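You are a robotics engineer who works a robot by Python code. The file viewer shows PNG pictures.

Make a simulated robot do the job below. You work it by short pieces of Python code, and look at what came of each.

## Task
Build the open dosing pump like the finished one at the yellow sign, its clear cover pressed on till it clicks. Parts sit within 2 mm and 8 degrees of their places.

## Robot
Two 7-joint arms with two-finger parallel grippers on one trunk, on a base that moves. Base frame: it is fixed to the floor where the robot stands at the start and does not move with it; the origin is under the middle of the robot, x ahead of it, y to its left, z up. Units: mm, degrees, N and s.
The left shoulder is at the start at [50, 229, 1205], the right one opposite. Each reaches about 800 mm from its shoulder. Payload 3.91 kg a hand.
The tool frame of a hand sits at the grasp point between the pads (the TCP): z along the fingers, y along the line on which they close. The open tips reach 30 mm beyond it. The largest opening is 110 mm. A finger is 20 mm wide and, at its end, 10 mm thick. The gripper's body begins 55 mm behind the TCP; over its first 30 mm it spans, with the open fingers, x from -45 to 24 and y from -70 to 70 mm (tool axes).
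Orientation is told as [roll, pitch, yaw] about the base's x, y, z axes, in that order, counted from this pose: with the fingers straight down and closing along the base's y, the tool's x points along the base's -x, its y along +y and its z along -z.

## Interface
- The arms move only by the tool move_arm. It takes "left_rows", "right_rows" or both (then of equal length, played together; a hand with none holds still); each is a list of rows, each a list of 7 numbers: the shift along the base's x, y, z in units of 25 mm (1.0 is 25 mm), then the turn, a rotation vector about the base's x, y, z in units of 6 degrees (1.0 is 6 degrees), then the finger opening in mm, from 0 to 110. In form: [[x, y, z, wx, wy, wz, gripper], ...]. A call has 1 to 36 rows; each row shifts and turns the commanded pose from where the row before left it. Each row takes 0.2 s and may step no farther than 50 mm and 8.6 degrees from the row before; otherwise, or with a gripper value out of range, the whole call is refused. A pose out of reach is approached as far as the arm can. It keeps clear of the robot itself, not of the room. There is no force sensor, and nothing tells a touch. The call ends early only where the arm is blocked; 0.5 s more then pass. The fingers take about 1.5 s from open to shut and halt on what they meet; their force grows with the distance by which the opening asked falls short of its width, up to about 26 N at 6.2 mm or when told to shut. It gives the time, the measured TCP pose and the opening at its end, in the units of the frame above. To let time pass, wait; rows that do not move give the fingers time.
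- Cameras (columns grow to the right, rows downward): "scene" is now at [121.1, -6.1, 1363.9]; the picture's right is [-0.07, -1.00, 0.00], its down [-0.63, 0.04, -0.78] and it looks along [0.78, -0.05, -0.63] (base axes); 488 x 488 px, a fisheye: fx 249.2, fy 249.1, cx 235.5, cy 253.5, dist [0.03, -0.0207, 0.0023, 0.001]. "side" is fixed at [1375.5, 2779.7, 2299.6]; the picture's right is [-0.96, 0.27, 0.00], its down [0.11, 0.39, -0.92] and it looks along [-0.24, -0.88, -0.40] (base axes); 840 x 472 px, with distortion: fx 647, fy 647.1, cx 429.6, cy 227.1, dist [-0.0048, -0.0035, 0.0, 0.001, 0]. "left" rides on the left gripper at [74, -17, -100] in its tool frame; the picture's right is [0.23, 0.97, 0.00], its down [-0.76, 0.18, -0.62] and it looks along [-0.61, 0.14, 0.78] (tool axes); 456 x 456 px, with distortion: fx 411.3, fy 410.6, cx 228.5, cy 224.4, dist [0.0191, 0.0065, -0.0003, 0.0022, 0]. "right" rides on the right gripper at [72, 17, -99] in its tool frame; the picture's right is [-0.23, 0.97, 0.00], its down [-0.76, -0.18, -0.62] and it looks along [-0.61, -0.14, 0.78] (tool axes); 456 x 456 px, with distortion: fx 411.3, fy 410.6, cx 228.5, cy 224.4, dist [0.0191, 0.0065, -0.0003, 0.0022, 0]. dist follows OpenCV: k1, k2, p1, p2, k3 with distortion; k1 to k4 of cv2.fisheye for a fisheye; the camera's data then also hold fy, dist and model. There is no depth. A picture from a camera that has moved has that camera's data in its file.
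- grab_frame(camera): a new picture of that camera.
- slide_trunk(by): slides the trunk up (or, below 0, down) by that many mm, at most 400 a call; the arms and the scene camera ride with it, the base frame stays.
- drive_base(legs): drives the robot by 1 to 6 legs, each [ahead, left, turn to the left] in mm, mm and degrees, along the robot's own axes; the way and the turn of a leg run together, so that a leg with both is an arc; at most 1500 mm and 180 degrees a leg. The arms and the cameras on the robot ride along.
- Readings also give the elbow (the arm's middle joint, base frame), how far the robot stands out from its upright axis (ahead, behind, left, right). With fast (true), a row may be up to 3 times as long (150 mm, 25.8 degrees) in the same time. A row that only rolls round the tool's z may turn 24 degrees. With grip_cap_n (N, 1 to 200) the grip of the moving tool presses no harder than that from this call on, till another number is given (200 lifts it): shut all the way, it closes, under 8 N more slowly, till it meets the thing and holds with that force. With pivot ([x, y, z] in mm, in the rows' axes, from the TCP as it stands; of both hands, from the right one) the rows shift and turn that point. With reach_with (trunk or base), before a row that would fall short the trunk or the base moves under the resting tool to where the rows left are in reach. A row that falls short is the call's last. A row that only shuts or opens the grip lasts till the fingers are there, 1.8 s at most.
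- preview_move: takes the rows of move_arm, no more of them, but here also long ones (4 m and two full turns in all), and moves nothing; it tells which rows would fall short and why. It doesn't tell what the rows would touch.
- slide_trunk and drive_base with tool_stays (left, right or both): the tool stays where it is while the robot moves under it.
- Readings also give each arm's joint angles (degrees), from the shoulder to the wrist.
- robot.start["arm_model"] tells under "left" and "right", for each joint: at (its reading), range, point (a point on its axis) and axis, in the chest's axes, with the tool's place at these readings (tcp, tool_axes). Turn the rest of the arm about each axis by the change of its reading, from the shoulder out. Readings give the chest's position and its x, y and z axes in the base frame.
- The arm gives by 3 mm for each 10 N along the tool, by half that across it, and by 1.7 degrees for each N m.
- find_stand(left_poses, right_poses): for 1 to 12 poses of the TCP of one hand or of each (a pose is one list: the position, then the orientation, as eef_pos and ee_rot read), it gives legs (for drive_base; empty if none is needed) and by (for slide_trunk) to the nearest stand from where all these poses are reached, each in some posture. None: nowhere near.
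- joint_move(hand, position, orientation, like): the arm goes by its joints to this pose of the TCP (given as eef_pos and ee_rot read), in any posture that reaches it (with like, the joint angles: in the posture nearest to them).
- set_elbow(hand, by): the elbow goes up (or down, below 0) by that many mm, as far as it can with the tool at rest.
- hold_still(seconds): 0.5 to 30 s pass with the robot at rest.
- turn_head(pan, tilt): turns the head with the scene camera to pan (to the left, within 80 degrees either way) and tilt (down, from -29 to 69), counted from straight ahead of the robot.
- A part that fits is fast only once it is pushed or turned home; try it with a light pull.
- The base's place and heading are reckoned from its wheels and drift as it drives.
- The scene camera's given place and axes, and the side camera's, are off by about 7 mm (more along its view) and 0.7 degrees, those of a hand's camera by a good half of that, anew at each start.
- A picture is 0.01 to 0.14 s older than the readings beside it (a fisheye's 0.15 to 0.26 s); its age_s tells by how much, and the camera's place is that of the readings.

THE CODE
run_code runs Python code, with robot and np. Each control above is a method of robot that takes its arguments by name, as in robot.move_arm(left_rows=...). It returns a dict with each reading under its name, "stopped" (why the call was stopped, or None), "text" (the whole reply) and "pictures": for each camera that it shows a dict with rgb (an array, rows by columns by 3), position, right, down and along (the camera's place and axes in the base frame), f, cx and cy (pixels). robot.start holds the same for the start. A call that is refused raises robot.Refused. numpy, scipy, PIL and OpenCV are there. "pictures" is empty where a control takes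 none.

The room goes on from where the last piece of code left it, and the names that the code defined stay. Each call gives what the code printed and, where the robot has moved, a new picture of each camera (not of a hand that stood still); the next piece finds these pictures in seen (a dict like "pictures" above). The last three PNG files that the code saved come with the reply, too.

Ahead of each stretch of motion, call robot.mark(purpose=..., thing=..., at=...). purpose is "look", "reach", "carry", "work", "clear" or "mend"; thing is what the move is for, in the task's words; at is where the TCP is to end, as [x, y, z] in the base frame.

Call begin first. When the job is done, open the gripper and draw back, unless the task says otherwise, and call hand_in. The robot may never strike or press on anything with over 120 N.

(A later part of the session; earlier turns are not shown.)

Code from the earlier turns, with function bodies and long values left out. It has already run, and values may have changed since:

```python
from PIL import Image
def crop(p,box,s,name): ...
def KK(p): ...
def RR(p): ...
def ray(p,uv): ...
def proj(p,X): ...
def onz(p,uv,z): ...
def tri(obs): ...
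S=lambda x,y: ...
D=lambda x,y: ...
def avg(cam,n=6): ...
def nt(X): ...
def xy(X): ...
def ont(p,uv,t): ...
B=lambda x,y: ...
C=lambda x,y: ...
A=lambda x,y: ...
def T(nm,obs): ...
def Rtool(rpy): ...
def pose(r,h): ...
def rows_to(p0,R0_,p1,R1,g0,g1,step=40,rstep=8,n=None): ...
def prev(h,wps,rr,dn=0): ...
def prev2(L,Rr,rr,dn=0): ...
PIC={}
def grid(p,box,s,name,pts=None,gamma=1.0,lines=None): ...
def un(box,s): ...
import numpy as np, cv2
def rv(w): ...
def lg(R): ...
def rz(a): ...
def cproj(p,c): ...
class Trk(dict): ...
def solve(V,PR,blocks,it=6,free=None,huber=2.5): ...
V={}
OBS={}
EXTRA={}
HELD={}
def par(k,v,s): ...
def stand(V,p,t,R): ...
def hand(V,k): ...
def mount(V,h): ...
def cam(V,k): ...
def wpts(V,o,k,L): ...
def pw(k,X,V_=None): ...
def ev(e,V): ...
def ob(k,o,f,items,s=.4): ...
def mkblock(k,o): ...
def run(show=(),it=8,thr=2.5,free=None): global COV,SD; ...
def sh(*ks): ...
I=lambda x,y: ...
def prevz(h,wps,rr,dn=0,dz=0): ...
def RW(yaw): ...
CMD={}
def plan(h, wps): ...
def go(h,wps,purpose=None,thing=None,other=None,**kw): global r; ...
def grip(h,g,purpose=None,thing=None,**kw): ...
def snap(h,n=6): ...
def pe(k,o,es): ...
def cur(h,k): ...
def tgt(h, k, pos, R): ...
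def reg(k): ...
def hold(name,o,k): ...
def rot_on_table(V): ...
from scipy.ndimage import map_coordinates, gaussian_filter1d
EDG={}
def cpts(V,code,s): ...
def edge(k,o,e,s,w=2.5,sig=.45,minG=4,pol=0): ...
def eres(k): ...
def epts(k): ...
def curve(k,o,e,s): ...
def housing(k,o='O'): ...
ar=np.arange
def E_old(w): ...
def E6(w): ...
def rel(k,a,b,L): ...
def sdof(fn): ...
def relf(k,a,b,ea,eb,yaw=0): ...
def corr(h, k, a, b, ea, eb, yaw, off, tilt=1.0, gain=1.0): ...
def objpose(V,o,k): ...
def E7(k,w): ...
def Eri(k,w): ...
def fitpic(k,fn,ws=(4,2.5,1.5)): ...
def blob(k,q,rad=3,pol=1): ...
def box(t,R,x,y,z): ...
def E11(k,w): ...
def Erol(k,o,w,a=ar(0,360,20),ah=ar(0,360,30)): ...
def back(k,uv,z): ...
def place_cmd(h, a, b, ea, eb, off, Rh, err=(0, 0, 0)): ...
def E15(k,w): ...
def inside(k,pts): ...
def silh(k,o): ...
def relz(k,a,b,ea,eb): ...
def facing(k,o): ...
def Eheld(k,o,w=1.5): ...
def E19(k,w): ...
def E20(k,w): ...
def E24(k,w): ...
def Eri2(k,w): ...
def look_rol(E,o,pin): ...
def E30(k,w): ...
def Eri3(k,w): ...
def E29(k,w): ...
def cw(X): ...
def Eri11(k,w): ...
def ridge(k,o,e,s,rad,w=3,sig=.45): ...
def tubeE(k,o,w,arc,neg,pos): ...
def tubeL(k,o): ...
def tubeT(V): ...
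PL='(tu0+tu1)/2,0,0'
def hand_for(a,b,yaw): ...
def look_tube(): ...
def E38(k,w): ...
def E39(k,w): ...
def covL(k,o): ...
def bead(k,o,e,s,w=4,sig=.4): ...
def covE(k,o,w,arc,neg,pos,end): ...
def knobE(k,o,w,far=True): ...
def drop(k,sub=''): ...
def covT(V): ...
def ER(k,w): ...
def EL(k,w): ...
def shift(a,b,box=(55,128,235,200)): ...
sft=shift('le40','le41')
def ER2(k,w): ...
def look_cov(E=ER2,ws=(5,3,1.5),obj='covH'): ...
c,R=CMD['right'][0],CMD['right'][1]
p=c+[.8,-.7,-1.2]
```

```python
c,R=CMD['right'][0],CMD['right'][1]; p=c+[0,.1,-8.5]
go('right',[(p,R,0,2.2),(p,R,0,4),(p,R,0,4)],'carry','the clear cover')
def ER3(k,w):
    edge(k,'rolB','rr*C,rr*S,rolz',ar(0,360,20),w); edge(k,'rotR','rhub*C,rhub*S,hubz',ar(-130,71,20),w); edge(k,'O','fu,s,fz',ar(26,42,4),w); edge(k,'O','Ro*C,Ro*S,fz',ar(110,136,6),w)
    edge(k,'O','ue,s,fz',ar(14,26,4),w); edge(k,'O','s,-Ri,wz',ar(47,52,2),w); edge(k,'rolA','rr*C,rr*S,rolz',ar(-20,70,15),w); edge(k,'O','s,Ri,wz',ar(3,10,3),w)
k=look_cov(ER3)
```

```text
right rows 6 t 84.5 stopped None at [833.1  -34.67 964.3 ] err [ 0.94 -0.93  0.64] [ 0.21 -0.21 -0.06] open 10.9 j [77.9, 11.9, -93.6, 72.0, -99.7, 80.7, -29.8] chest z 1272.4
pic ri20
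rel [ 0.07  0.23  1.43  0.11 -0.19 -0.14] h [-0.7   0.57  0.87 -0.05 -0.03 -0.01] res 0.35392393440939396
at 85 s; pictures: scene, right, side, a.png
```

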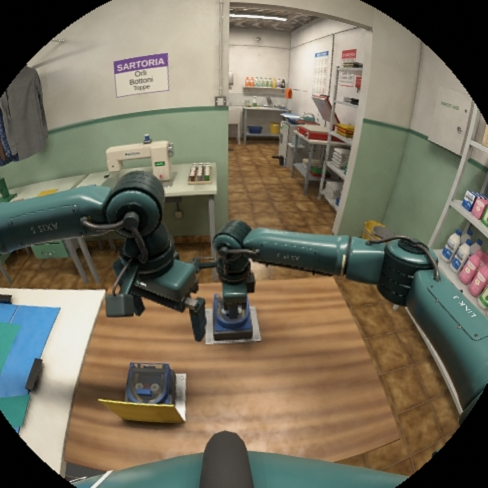

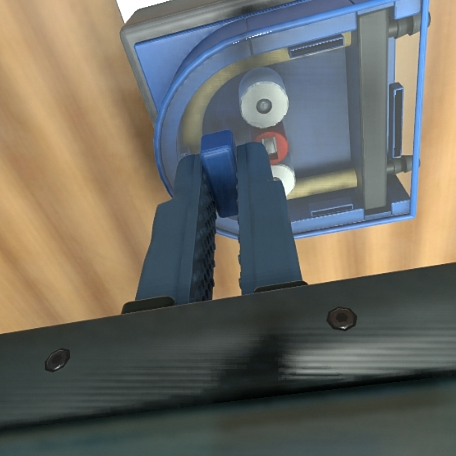

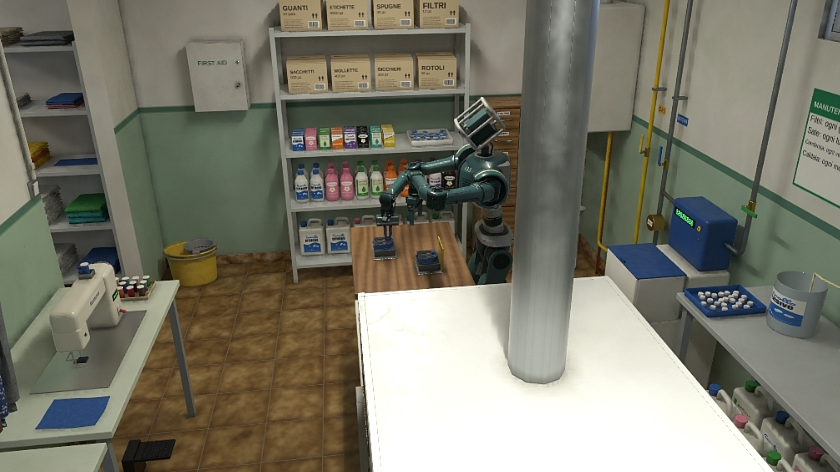

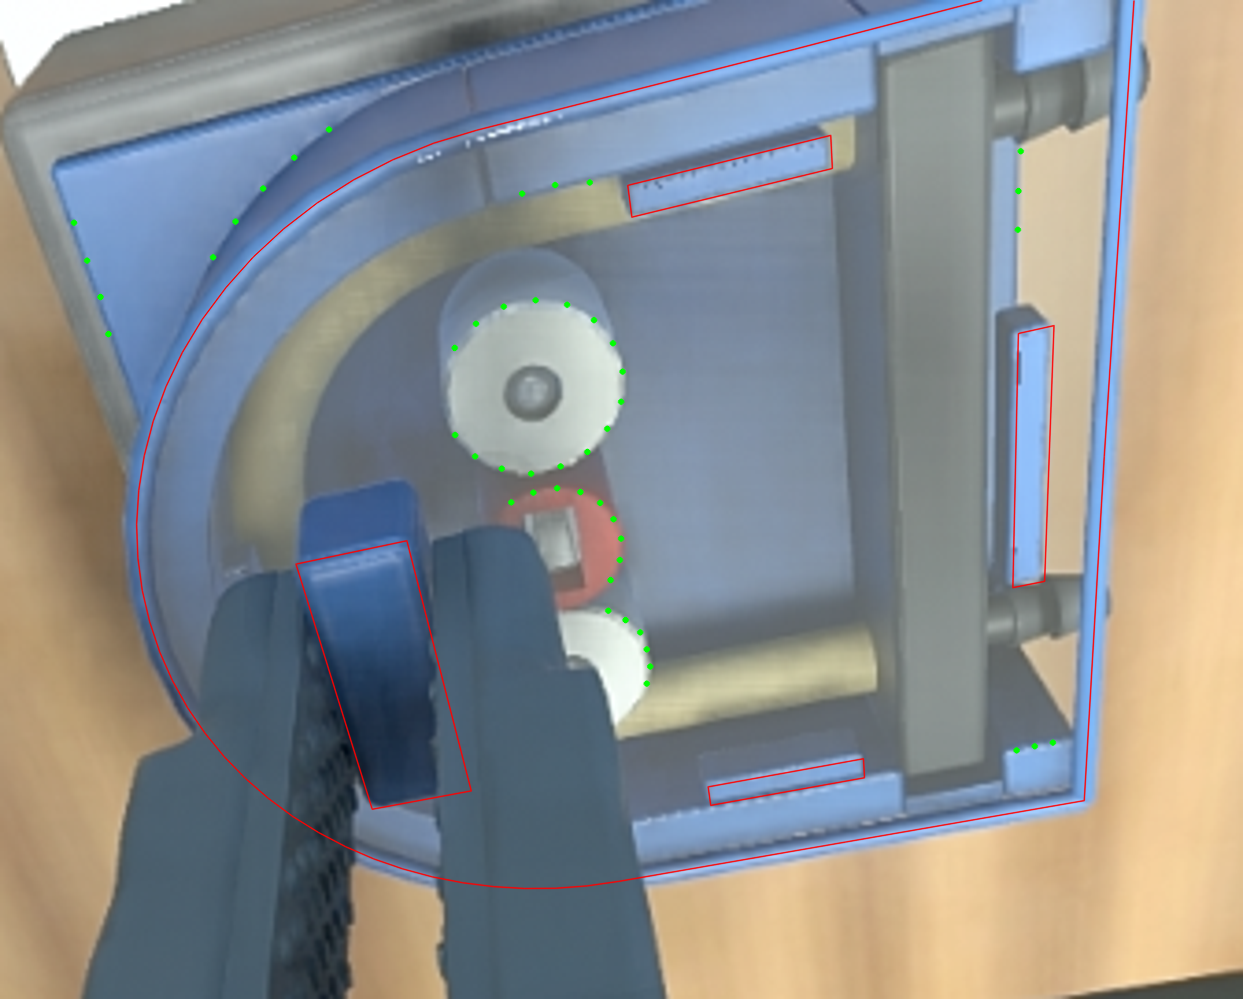

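```python
c,R=CMD['right'][0],CMD['right'][1]; z_touch=c[2]+2; p=c+[0,0,-7.5]
go('right',[(p,R,0,2),(p,R,0,4),(p,R,0,4)],'work','the clear cover')
k=look_cov(ER3,(3,2,1.5))
def cover_free(k,name):
    # cover pose in the hand, fitted afresh from its rim and tabs
    HELD[name]=HELD['covH']; par('o_'+name,V['o_covH'].copy(),[1.5,1.5,2,1.5,1.5,1.5])
    for w in (3,2):
        n=covE(k,name,w,ar(186,204,4),[],[],ar(-22,-16,3).tolist()+ar(-12,22,4).tolist())
        edge(k,name,'s,-cr-1.45,cbz',ar(16,52,6),2)
    return n
print(shift('ri20',k,(195,125,240,160)),shift('ri20',k,(385,75,410,165)),shift('ri20',k,(280,25,350,65)))
```

```text
right rows 6 t 85.8 stopped None at [833.1  -34.67 964.3 ] err [ 0.94 -0.93  8.14] [ 0.21 -0.31 -0.06] open 10.9 j [77.8, 11.7, -93.5, 71.7, -99.8, 80.6, -29.9] chest z 1273.1
pic ri21
rel [ 0.06  0.27  1.55  0.1  -0.26 -0.12] h [-0.76  0.6   0.97 -0.06  0.    0.01] res 0.3715880569333323
[-0.05  0.  ] [7.68 0.05] [1.57 0.32]
at 86 s; pictures: scene, side, a.png
```

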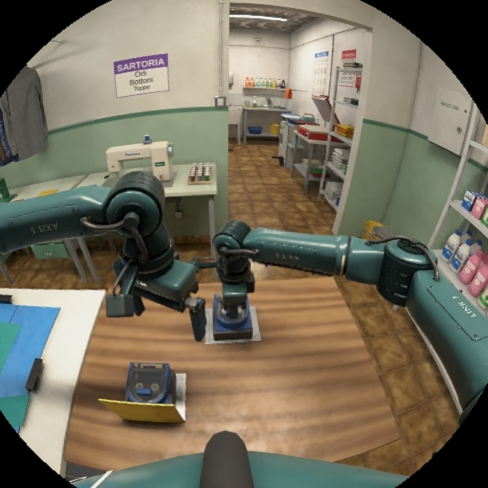

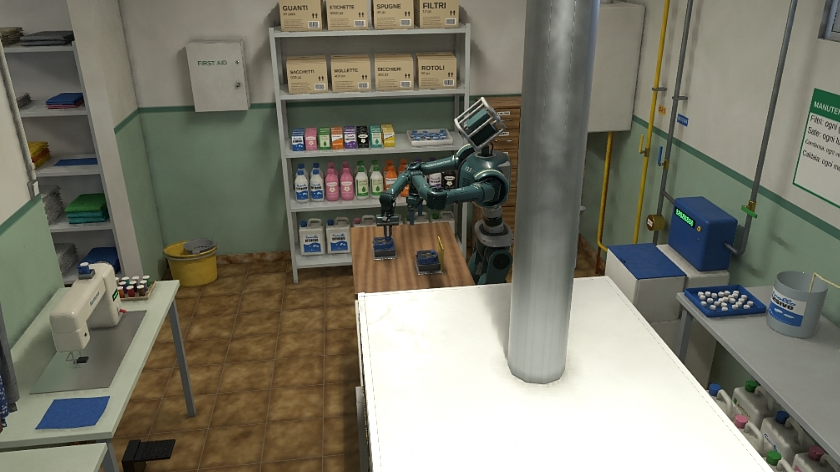

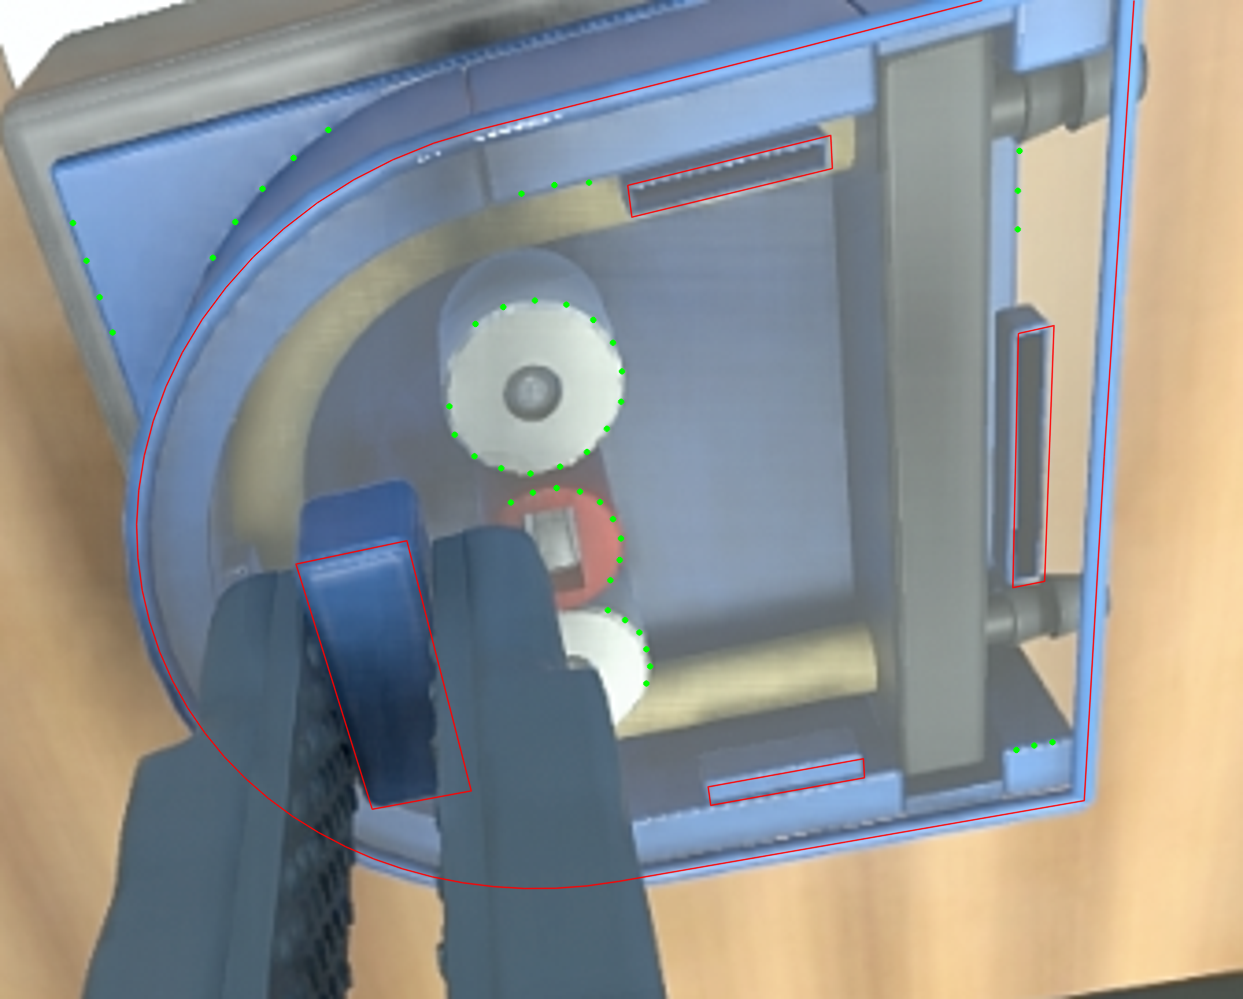

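```python
k2=snap('left',12); V['h_'+k2]=V['h_le41'].copy(); print(k2,shift('le40',k2))
a=grid(PIC[k2],(70,160,210,295),8,'a.png',gamma=.7)
ims=[]
for kk,b in (('le29',(340,240,456,335)),('le20',(340,245,456,340))):
    ims.append(grid(PIC[kk],b,5.5,None,gamma=.6))
ims2=[]
for kk,b in (('le29',(340,240,456,335)),('le20',(340,245,456,340))):
    ims2.append(grid(PIC[kk],b,5.5,None,gamma=.6,lines=[(l,(255,0,0)) for l in covL(kk,'covM')[:2]]+[curve(kk,'M',f's,-Ro,{z}',ar(0,54,6)) for z in('wz','fz')]))
Image.fromarray(np.vstack([np.hstack(ims),np.hstack(ims2)])).save('b.png')
grid(PIC['le40'],(215,0,415,60),6,'c.png',gamma=.7,lines=[(l,(255,0,0)) for l in covL('le40','covM')[:2]])
```

```text
pic le42
le42 [-0.1   0.59]
at 86 s; pictures: a.png, b.png, c.png
```

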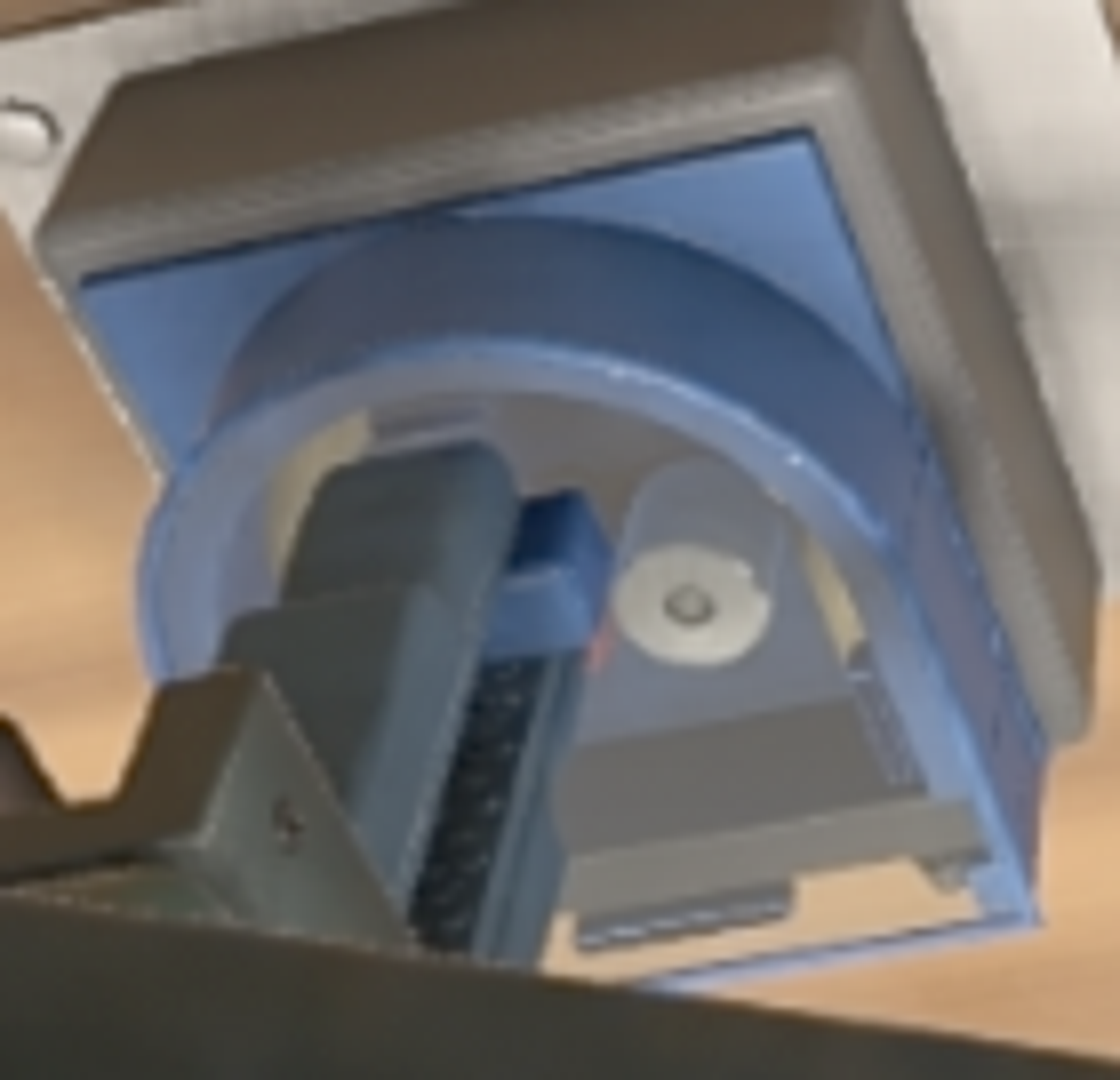

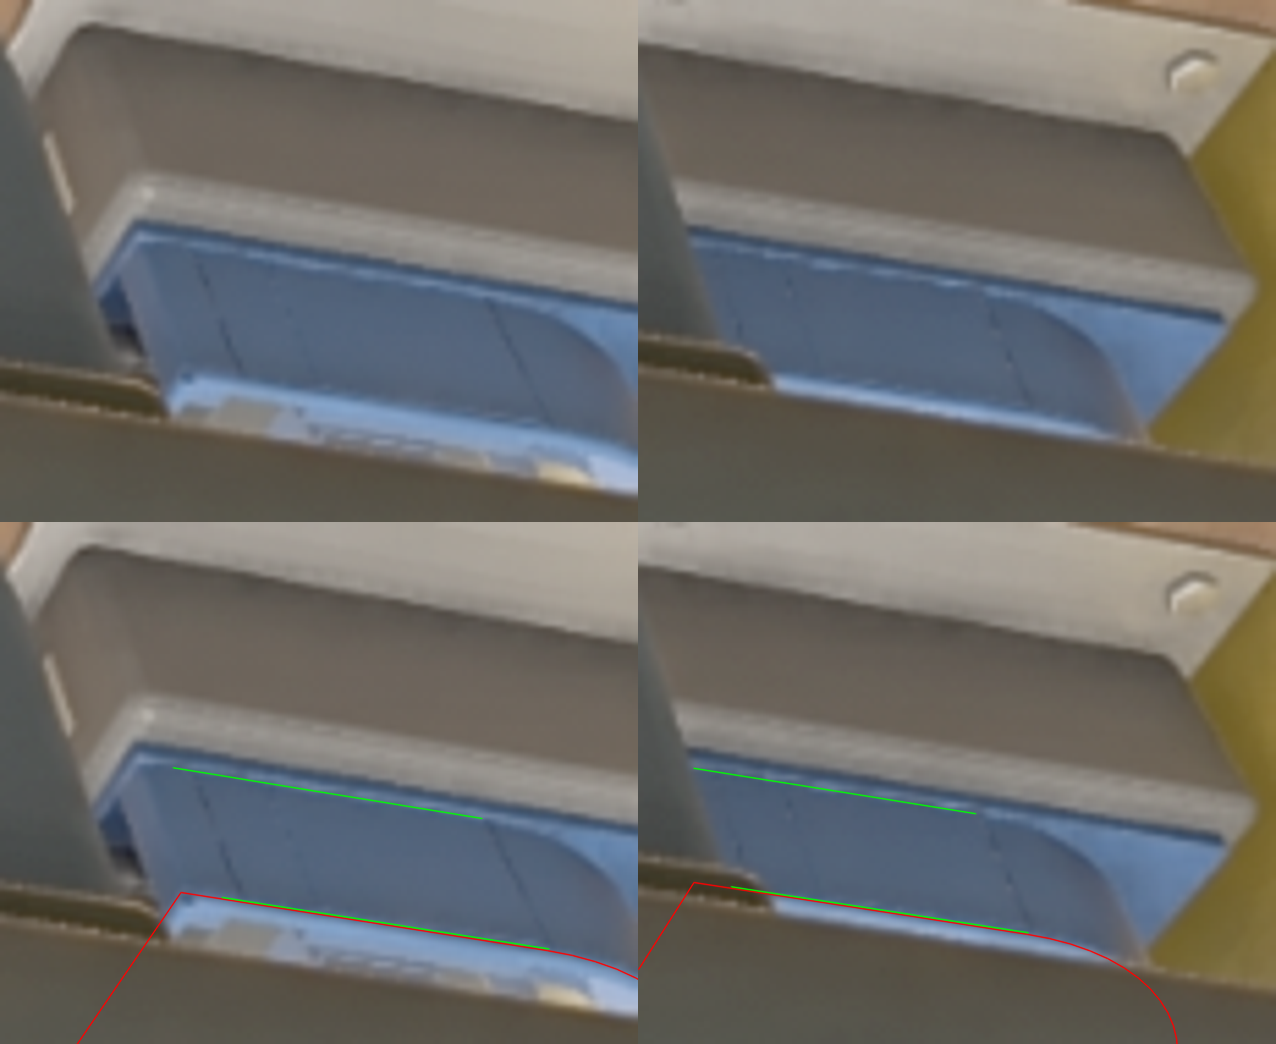

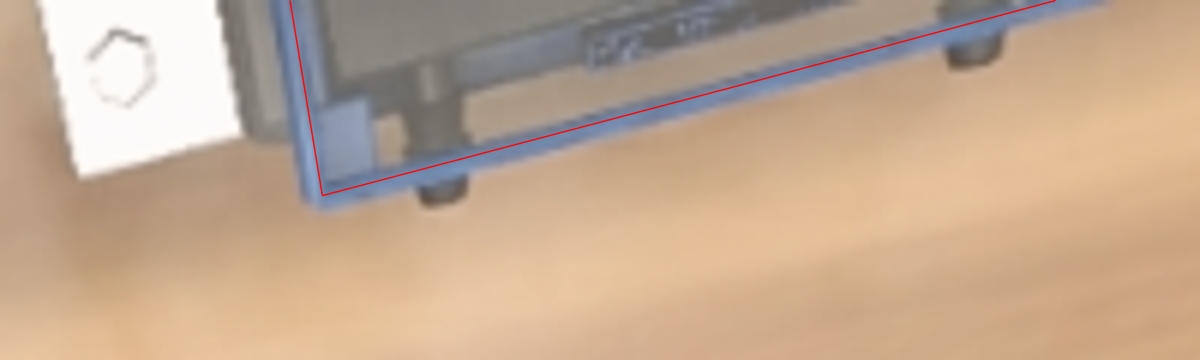

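```python
sft=shift('le40','le42')
for e,a in OBS[('le40','O')].items(): OBS.setdefault(('le42','O'),{})[e]=(a[0]+sft,a[1])
def EL2(k,w):
    edge(k,'O','Ro*C,Ro*S,fz',list(ar(115,160,8))+list(ar(200,232,8)),w); edge(k,'rolB','rr*C,rr*S,rolz',ar(0,360,24),w); edge(k,'tubeP','tu1,s,tz',ar(-4,28,6),w)
fitpic('le42',EL2,(1.5,))
print(covE('le42','covH@ri21',2,[],[],[],ar(-12,26,5))); edge('le42','covH@ri21','(cr+1.45)*C,(cr+1.45)*S,cbz',ar(236,262,5),1.5)
drop('le42','(cr+1.45)')
# finished pump
ob('le40','M',un((215,0),6),[('pu1,-pv,pz',(78,182)),('bu1,-bv,bz',(122,72))],.5); print(covE('le40','covM',2.5,[],[],[],list(ar(-20,22,6))),covE('le1','covM',1.5,[],[],[],list(ar(-20,22,6))),covE('le2','covM',1.5,[],[],[],list(ar(-20,22,6))))
ob('le40','covM',un((215,0),6),[('cue,-cr,cbz',(317,198))],.6)
f=un((340,240),5.5); ob('le29','M',f,[('ue,-Ro,fz',(135,243))],.7); ob('le29','covM',f,[('cue,-cr,cbz',(180,372))],.8)
f=un((340,245),5.5); ob('le20','M',f,[('bu0,-bv,bz',(1193-638,76)),('fu,-fv,fz',(1226-638,324))],.6)
for kk in ('le29','le20'): edge(kk,'M','s,-Ro-.6,fz-2.5',ar(-30,40,10),2) if False else None
EXTRA['covMxy']=lambda V:(V['o_covM'][:2]-V['o_M'][:2])/.2
run(thr=3.); eres('le42')
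print('mine ',*sdof(relf('ri21','covH','O','0,0,ttz','0,0,wz',0)))
print('model',*sdof(relf(None,'covM','M','0,0,ttz','0,0,wz',0)))
def prof(k,o,angs,lo=-7,hi=6):
    out=[]
    for e,s in angs:
        code=compile(e,'','eval'); s=np.array(s,float); X=cpts(V,code,s); im=PIC[k]['rgb'].astype(float).mean(2)
        zs=np.arange(lo,hi+.01,.5); out.append([np.mean([map_coordinates(im,pw(k,wpts(V,o,k,[x+[0,0,z]]))[0][::-1,None],order=1)[0] for x in X]) for z in zs])
    return zs,np.array(out)
zs,a=prof('le29','M',[('s,-Ro,wz',ar(5,33,3))]); print(zs); print('model',a.round())
zs,a=prof('le42','O',[('Ro*C,Ro*S,wz',ar(140,180,4))]); print('mine ',a.round())
zs,a=prof('le40','O',[('Ro*C,Ro*S,wz',ar(140,180,4))]); print('open ',a.round())
grid(PIC['le42'],(70,160,210,295),8,'a.png',epts('le42'),lines=[(l,(255,0,0)) for l in covL('le42','covH@ri21')],gamma=.7)
```

```text
[6]
[7] [7] [7]
cost 2565 n 4705
 res ('le1', 'O') fu,fv,fz [-0.25  1.31]
   e_le42_O_Ro*C,Ro*S,fz_115 10 mean 0.13 sd 0.11
   e_le42_rolB_rr*C,rr*S,rolz_0 15 mean 0.20 sd 0.27
   e_le42_tubeP_tu1,s,tz_-4 3 mean -0.16 sd 0.03
   e_le42_covH@ri21_cue,s,cbz_-12 6 mean 0.21 sd 0.14
mine  [ 0.02  0.16  1.33  0.02 -0.15 -0.19] [0.08 0.1  0.29 0.15 0.18 0.12]
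model [ 0.14  0.09  0.    0.01 -0.02 -0.11] [0.16 0.13 0.45 0.1  0.1  0.12]
[-7.  -6.5 -6.  -5.5 -5.  -4.5 -4.  -3.5 -3.  -2.5 -2.  -1.5 -1.  -0.5  0.   0.5  1.   1.5  2.   2.5  3.   3.5  4.   4.5  5.   5.5  6. ]
model [[ 57.  57.  57.  56.  56.  55.  55.  54.  54.  53.  54.  55.  58.  61.  66.  73.  86. 101. 113. 119. 121. 121. 120. 119. 117. 114. 106.]]
mine  [[ 51.  52.  52.  52.  52.  53.  53.  53.  53.  53.  54.  55.  57.  61.  66.  73.  82.  92. 100. 103. 105. 104. 101.  99.  97.  97.  97.]]
open  [[ 59.  59.  59.  60.  60.  60.  60.  59.  59.  61.  63.  70.  86. 106. 128. 145. 159. 168. 169. 169. 168. 167. 167. 167. 167. 167. 167.]]
at 86 s; pictures: a.png
```

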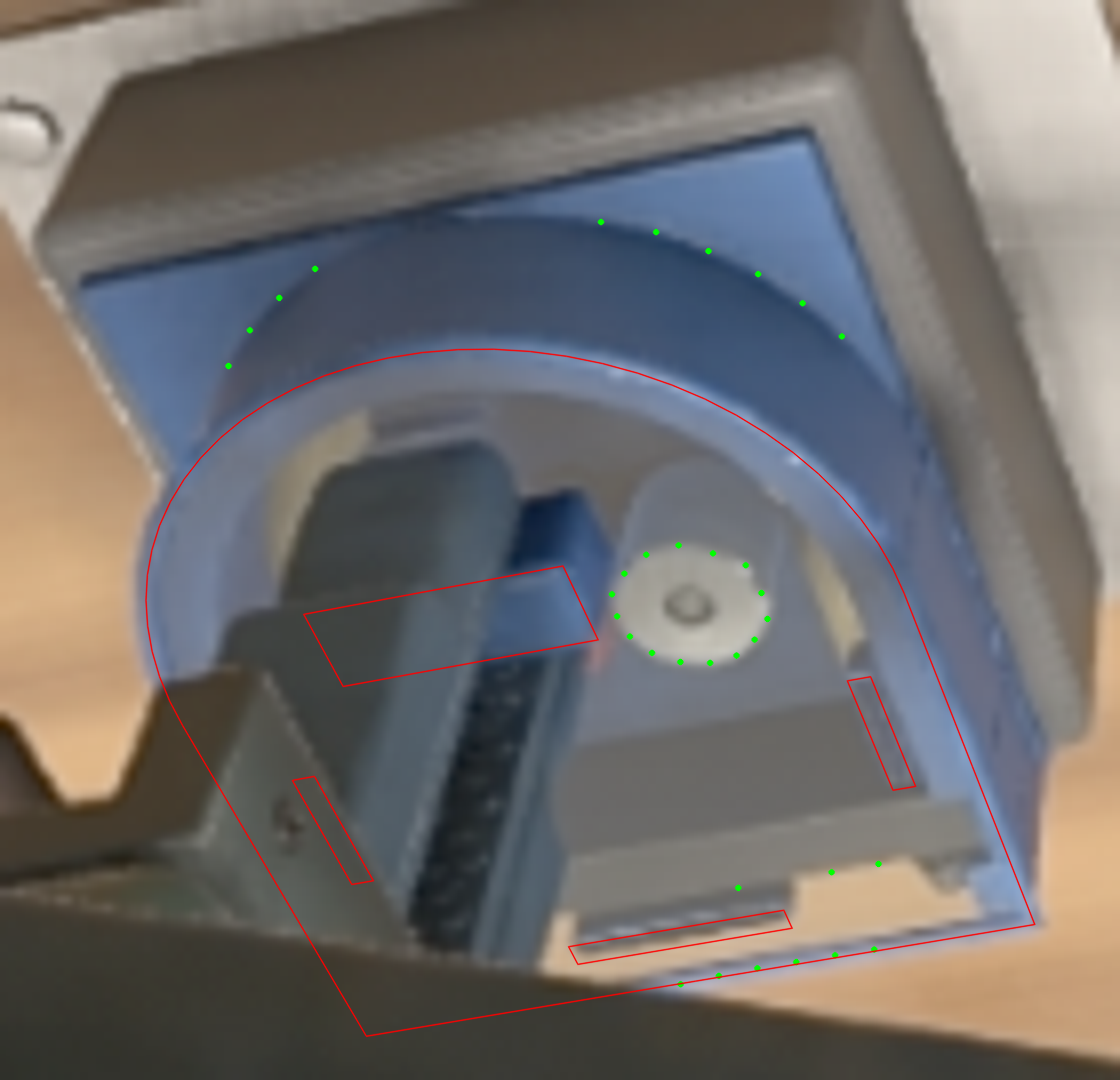

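```python
c,R=CMD['right'][0],CMD['right'][1]; p=np.r_[c[:2],968.3]; print(c)
go('right',[(p,R,0,3),(p,R,0,4),(p,R,0,4),(p,R,0,4)],'work','the clear cover')
k=look_cov(ER3,(4,2,1.5))
print('housing shift in picture',shift('ri21',k,(122,5,175,75)),'knob',shift('ri21',k,(195,125,240,160)))
```

```text
[832.16 -33.74 956.16]
right rows 8 t 87.5 stopped None at [833.1  -34.67 964.3 ] err [ 0.94 -0.93 -4.  ] [ 0.2  -0.11 -0.06] open 10.9 j [78.0, 12.0, -93.6, 72.4, -99.7, 80.7, -29.6] chest z 1272.4
pic ri22
rel [ 0.04  0.16  1.31  0.03 -0.05 -0.19] h [-0.64  0.74  0.79 -0.02 -0.09  0.  ] res 0.3115556854626738
housing shift in picture [ 0.26 -0.16] knob [0.02 0.02]
at 88 s; pictures: scene, side, a.png
```

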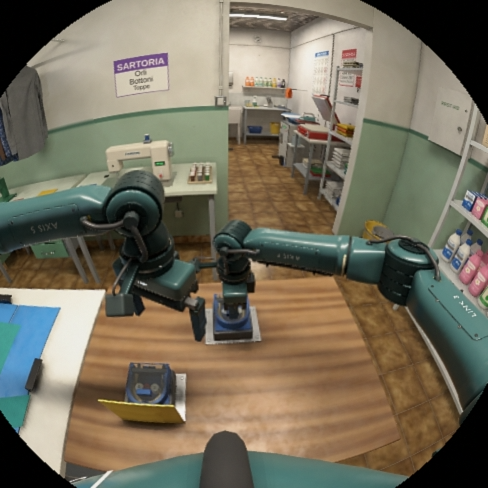

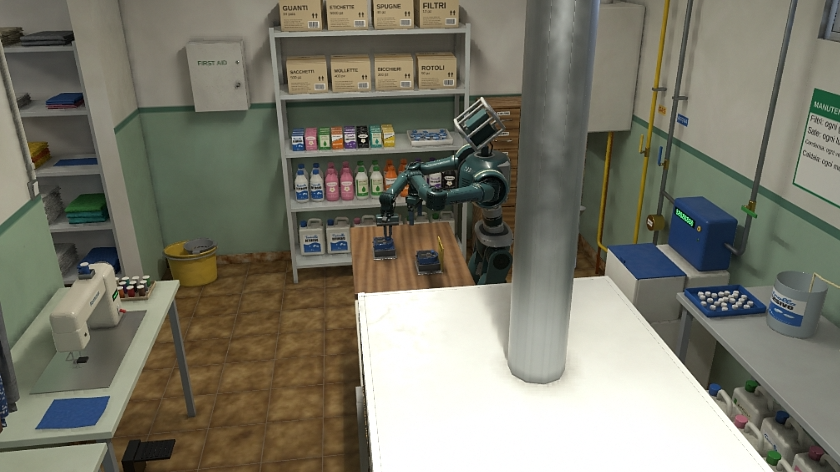

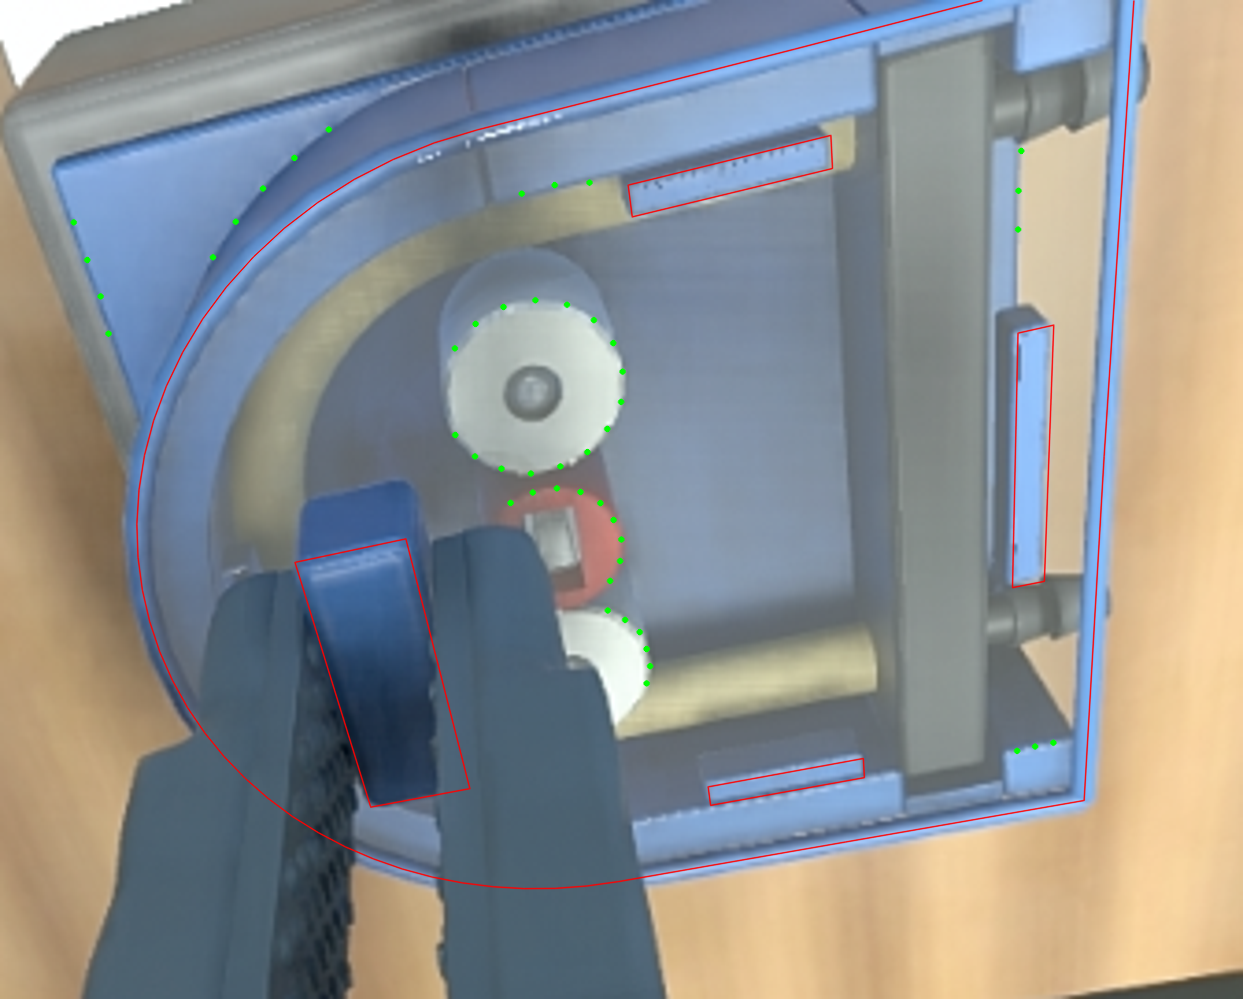

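```python
pz=avg('right',16); PIC['ri22']['rgb']=pz['rgb']
a=grid(pz,(290,190,425,245),9,None,gamma=.8); b=grid(PIC['ri19'],(290,190,425,245),9,None,gamma=.8)
Image.fromarray(np.vstack([a,b])).save('a.png')
Image.fromarray(np.vstack([grid(PIC['le1'],(165,140,290,185),9.5,None,gamma=.8),grid(PIC['le40'],(255,0,380,45),9.5,None,gamma=.8)])).save('b.png')
```

```text
at 88 s; pictures: a.png, b.png
```

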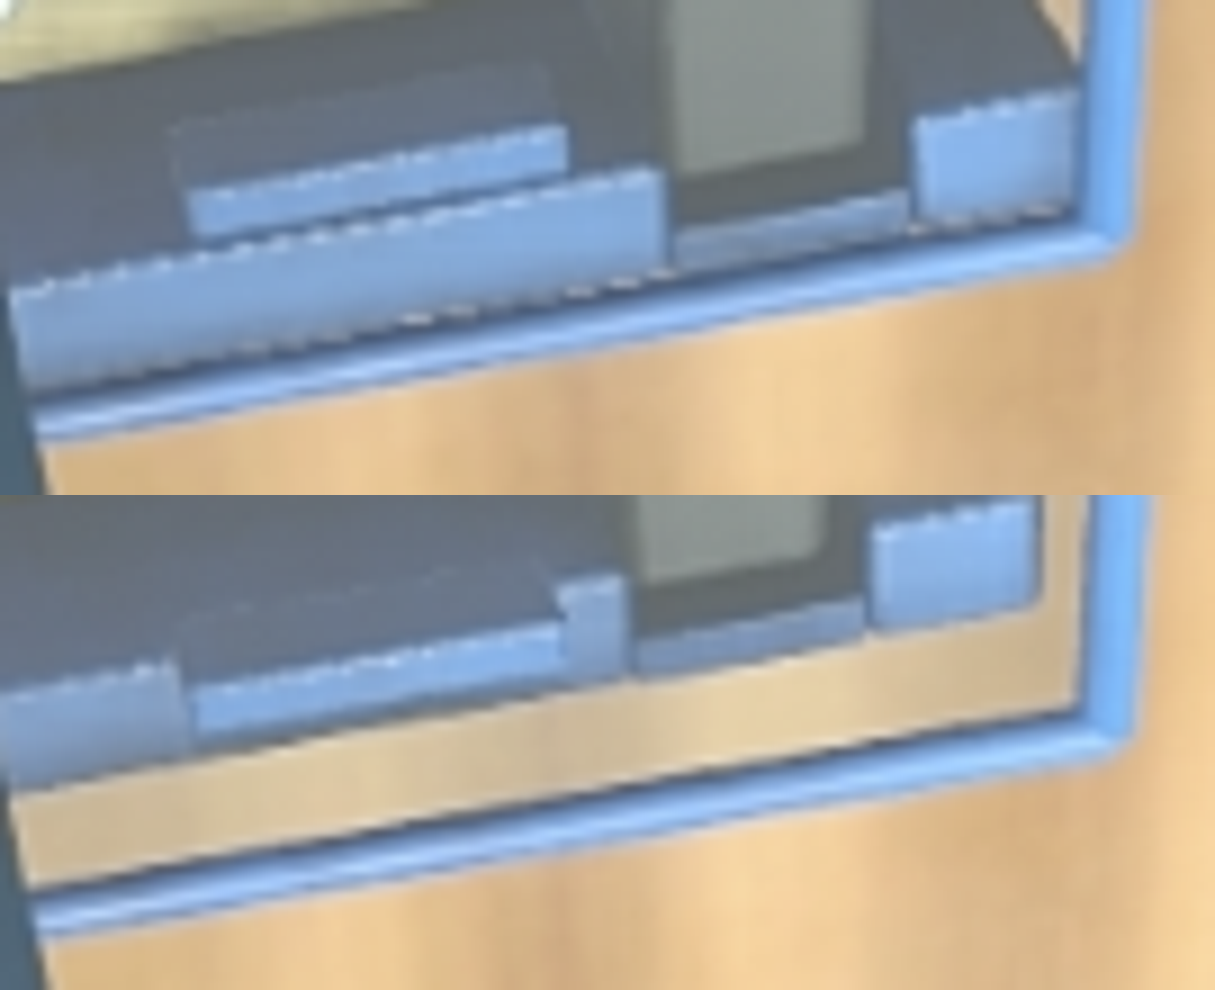

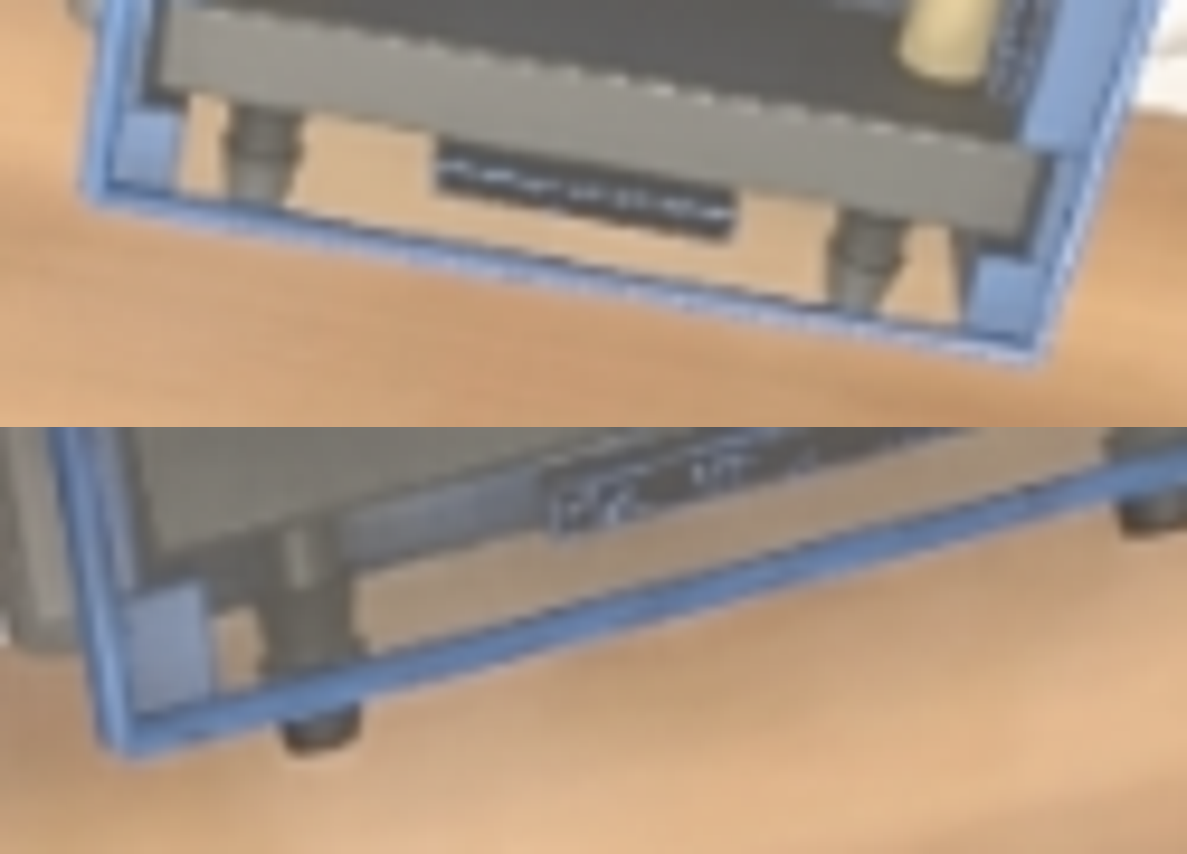

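```python
c,R=CMD['right'][0],CMD['right'][1]; p=np.r_[c[:2],965.8]
go('right',[(p,R,0,4),(p,R,22,4),(p,R,26,4),(p+[0,0,1],R,28,4),(p+[0,0,24],R,40,25),(p+[4,4,62],R,80,40),(p+[4,4,62],R,110,40),(p+[4,4,62],R,110,40)],'clear','the clear cover')
k=snap('right',10); k2=snap('left',10)
grid(PIC[k],(130,0,420,220),4.2,'a.png',gamma=.85)
grid(PIC[k2],(50,125,240,295),6,'b.png',gamma=.85)
```

```text
right rows 8 t 90.2 stopped None at [ 838.57  -27.9  1025.8 ] err [ 2.41  1.84 -2.  ] [-0.1   0.09 -0.16] open 109.8 j [83.5, 11.4, -90.5, 72.6, -95.7, 86.8, -29.7] chest z 1272.2
pic ri23
pic le43
at 90 s; pictures: scene, right, side, a.png, b.png
```

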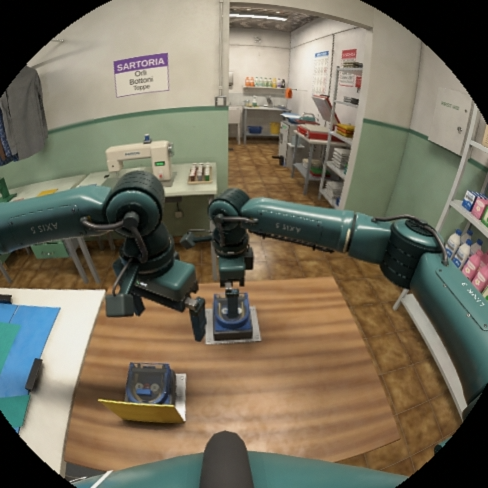

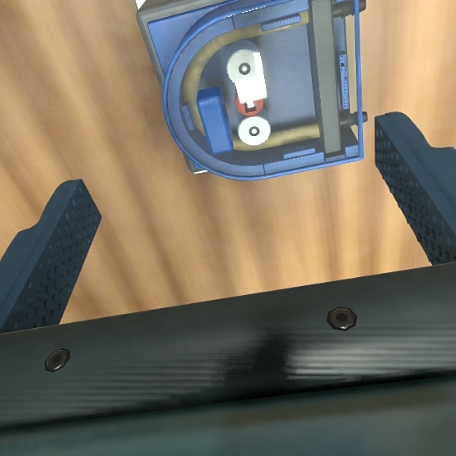

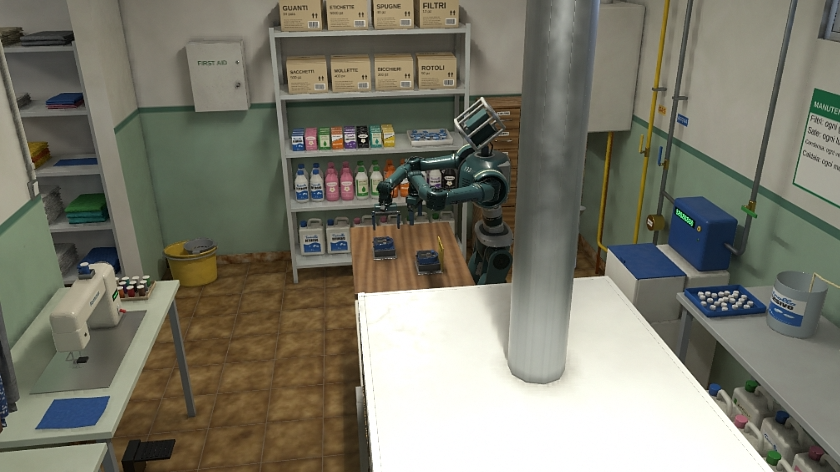

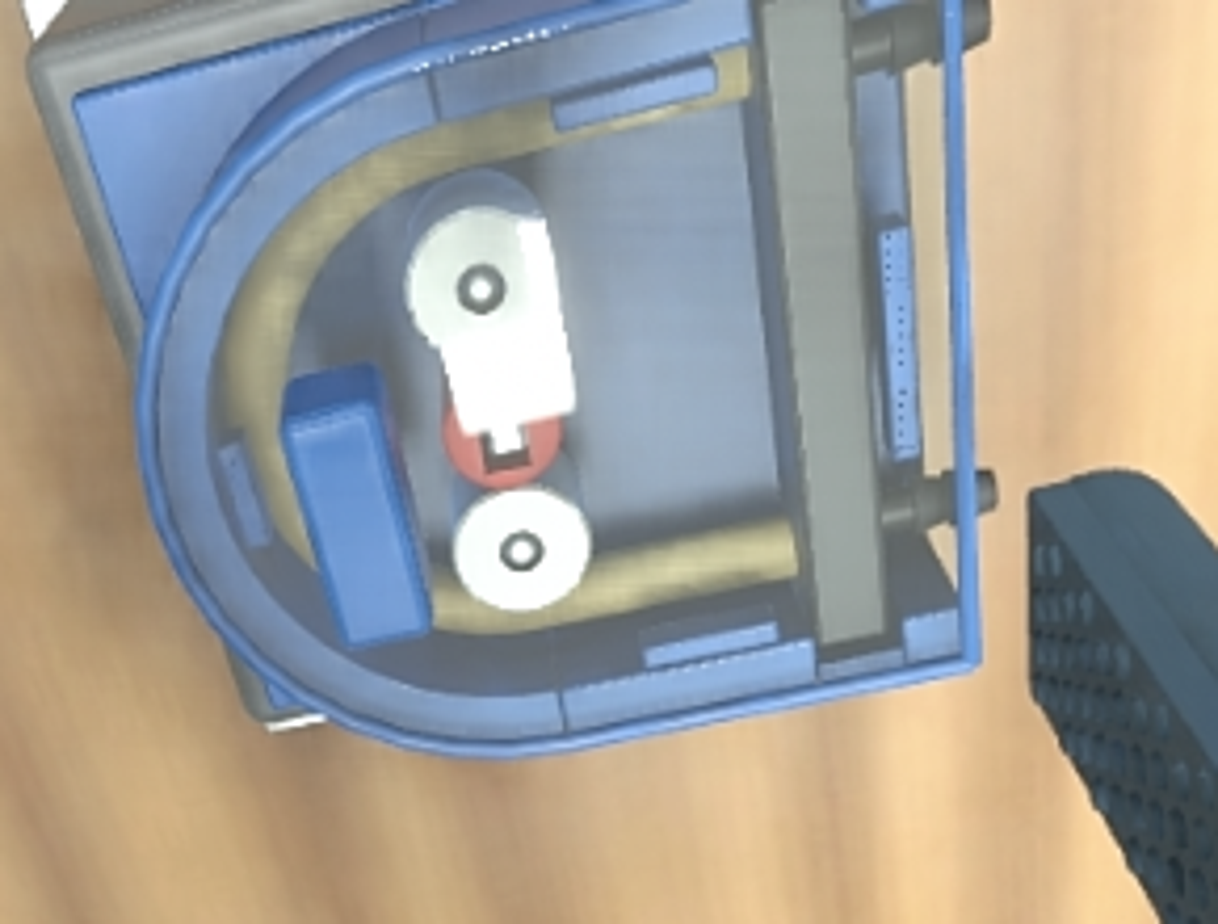

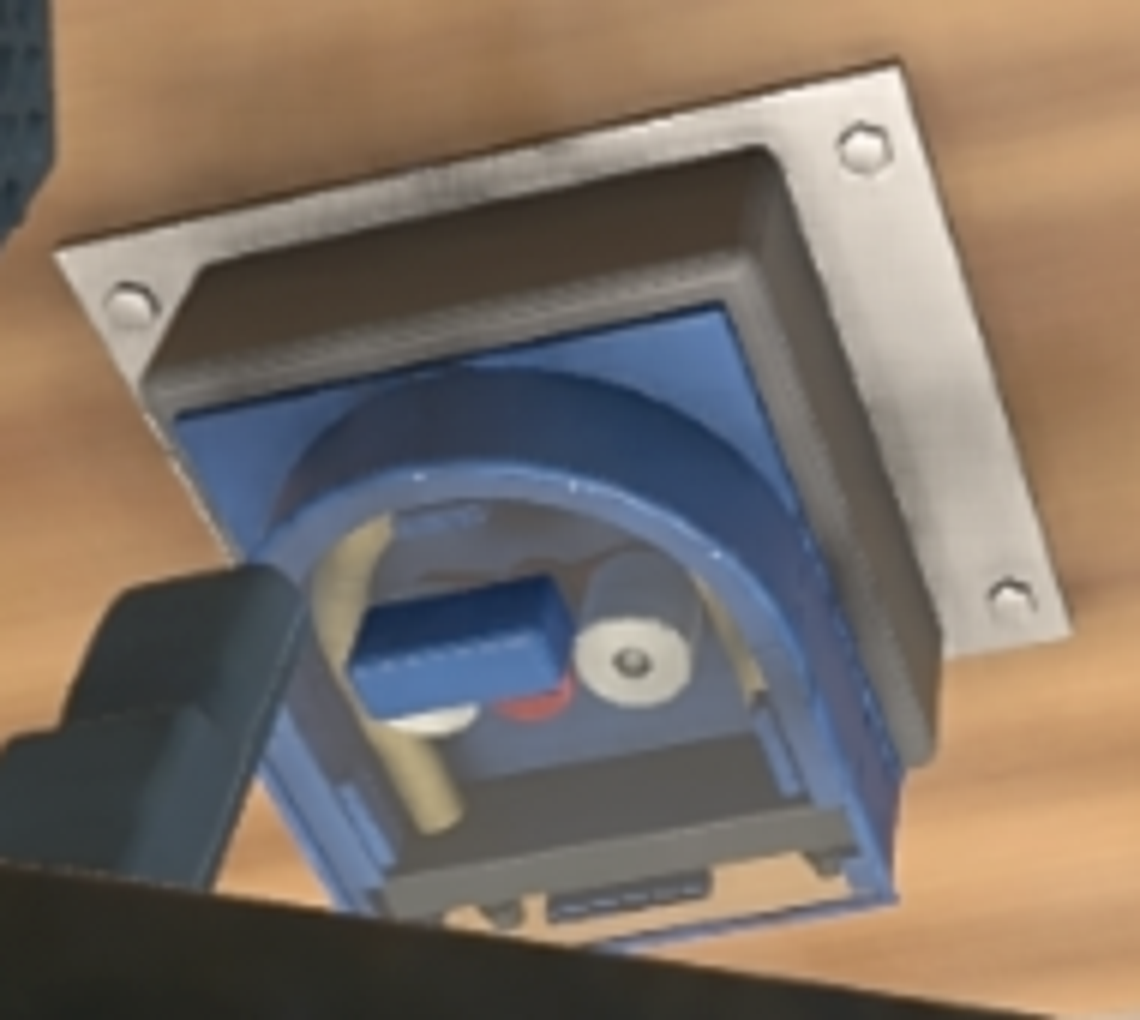

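```python
k='ri23'
def EF(k,w):
    edge(k,'O','Ri*C,Ri*S,wz',list(ar(94,160,8))+list(ar(214,268,8)),w); edge(k,'O','s,-Ri,wz',[3,6,9,32,48,51],w); edge(k,'O','fu,s,fz',ar(22,42,4),w); edge(k,'O','Ro*C,Ro*S,fz',ar(110,130,6),w); edge(k,'O','ue,s,fz',ar(12,26,4),w); edge(k,'rolA','rr*C,rr*S,rolz',ar(0,360,24),w)
fitpic(k,EF,(5,3,1.5))
t,R=objpose(V,'covH','ri22'); par('o_covF',[t[0],t[1],V['o_O'][2],t[2]-V['zt'],0,0],[2,2,2,3,1,1])
sft=shift('le40','le43')
for e,a in OBS[('le40','O')].items(): OBS.setdefault(('le43','O'),{})[e]=(a[0]+sft,a[1])
V['h_le43']=V['h_le41'].copy(); fitpic('le43',EL2,(1.5,))
print(covE(k,'covF',2,[],[],[],list(ar(-16,26,5))),covE('le43','covF',2,[],[],[],ar(-12,26,5)))
ob(k,'covF',un((130,0),4.2),[('ta0,tvi,ttz',(556,132)),('ta1,tvi,ttz',(718,91)),('ta0,-tvi,ttz',(644,650)),('ta1,-tvi,ttz',(776,622)),('ta0,-tvo,ttz',(647,668)),('ta1,-tvo,ttz',(777,640)),('te0,tev,ttz',(879,232)),('te1,tev,ttz',(907,227)),('te1,-tev,ttz',(919,455)),('te0,-tev,ttz',(895,460)),('tr0,trv,ttz',(218,447)),('tr1,-trv,ttz',(272,545)),('cue,-cr,cbz',(969,663))],.6)
run(thr=3.5)
print('cover',*sdof(relf(None,'covF','O','0,0,ttz','0,0,wz',0))); print('model',*sdof(relf(None,'covM','M','0,0,ttz','0,0,wz',0)))
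for a,b,ea,eb in [('rolA','O','0,0,0','0,-rp,fz+armz'),('rolB','O','0,0,0','0,rp,fz+armz'),('tubeP','O',PL,'(su0+su1)/2,0,fz')]: print(a,relf(None,a,b,ea,eb,0)(V)[:3])
c,R=CMD['right'][0],CMD['right'][1]
go('right',[([815,-75,1070],-85,110,35),([745,-230,1120],-70,110,45)],'clear','the dosing pump')
k2=snap('left',10); ks=snap('scene')
grid(PIC[k2],(50,125,240,295),6,'a.png',gamma=.85); grid(PIC[ks],(60,260,400,460),3.6,'b.png')
```

```text
[9] [6]
cost 2680 n 4909
cover [-0.2   0.24  0.9   0.4  -0.17 -0.06] [0.13 0.2  0.47 0.41 0.45 0.16]
model [ 0.14  0.09 -0.08  0.01 -0.02 -0.11] [0.16 0.13 0.44 0.1  0.1  0.12]
rolA [-1.03  0.4   1.66]
rolB [0.73 0.3  1.66]
tubeP [-0.23  0.22  0.72]
right rows 6 t 91.9 stopped None at [ 742.87 -225.2  1124.  ] err [-2.13  4.8   4.  ] [ 0.26 -0.12 -0.2 ] open 109.8 j [90.7, 52.9, -83.1, 112.4, -86.7, 96.5, -49.8] chest z 1272.2
pic le44
pic sc7
at 92 s; pictures: scene, right, side, a.png, b.png
```

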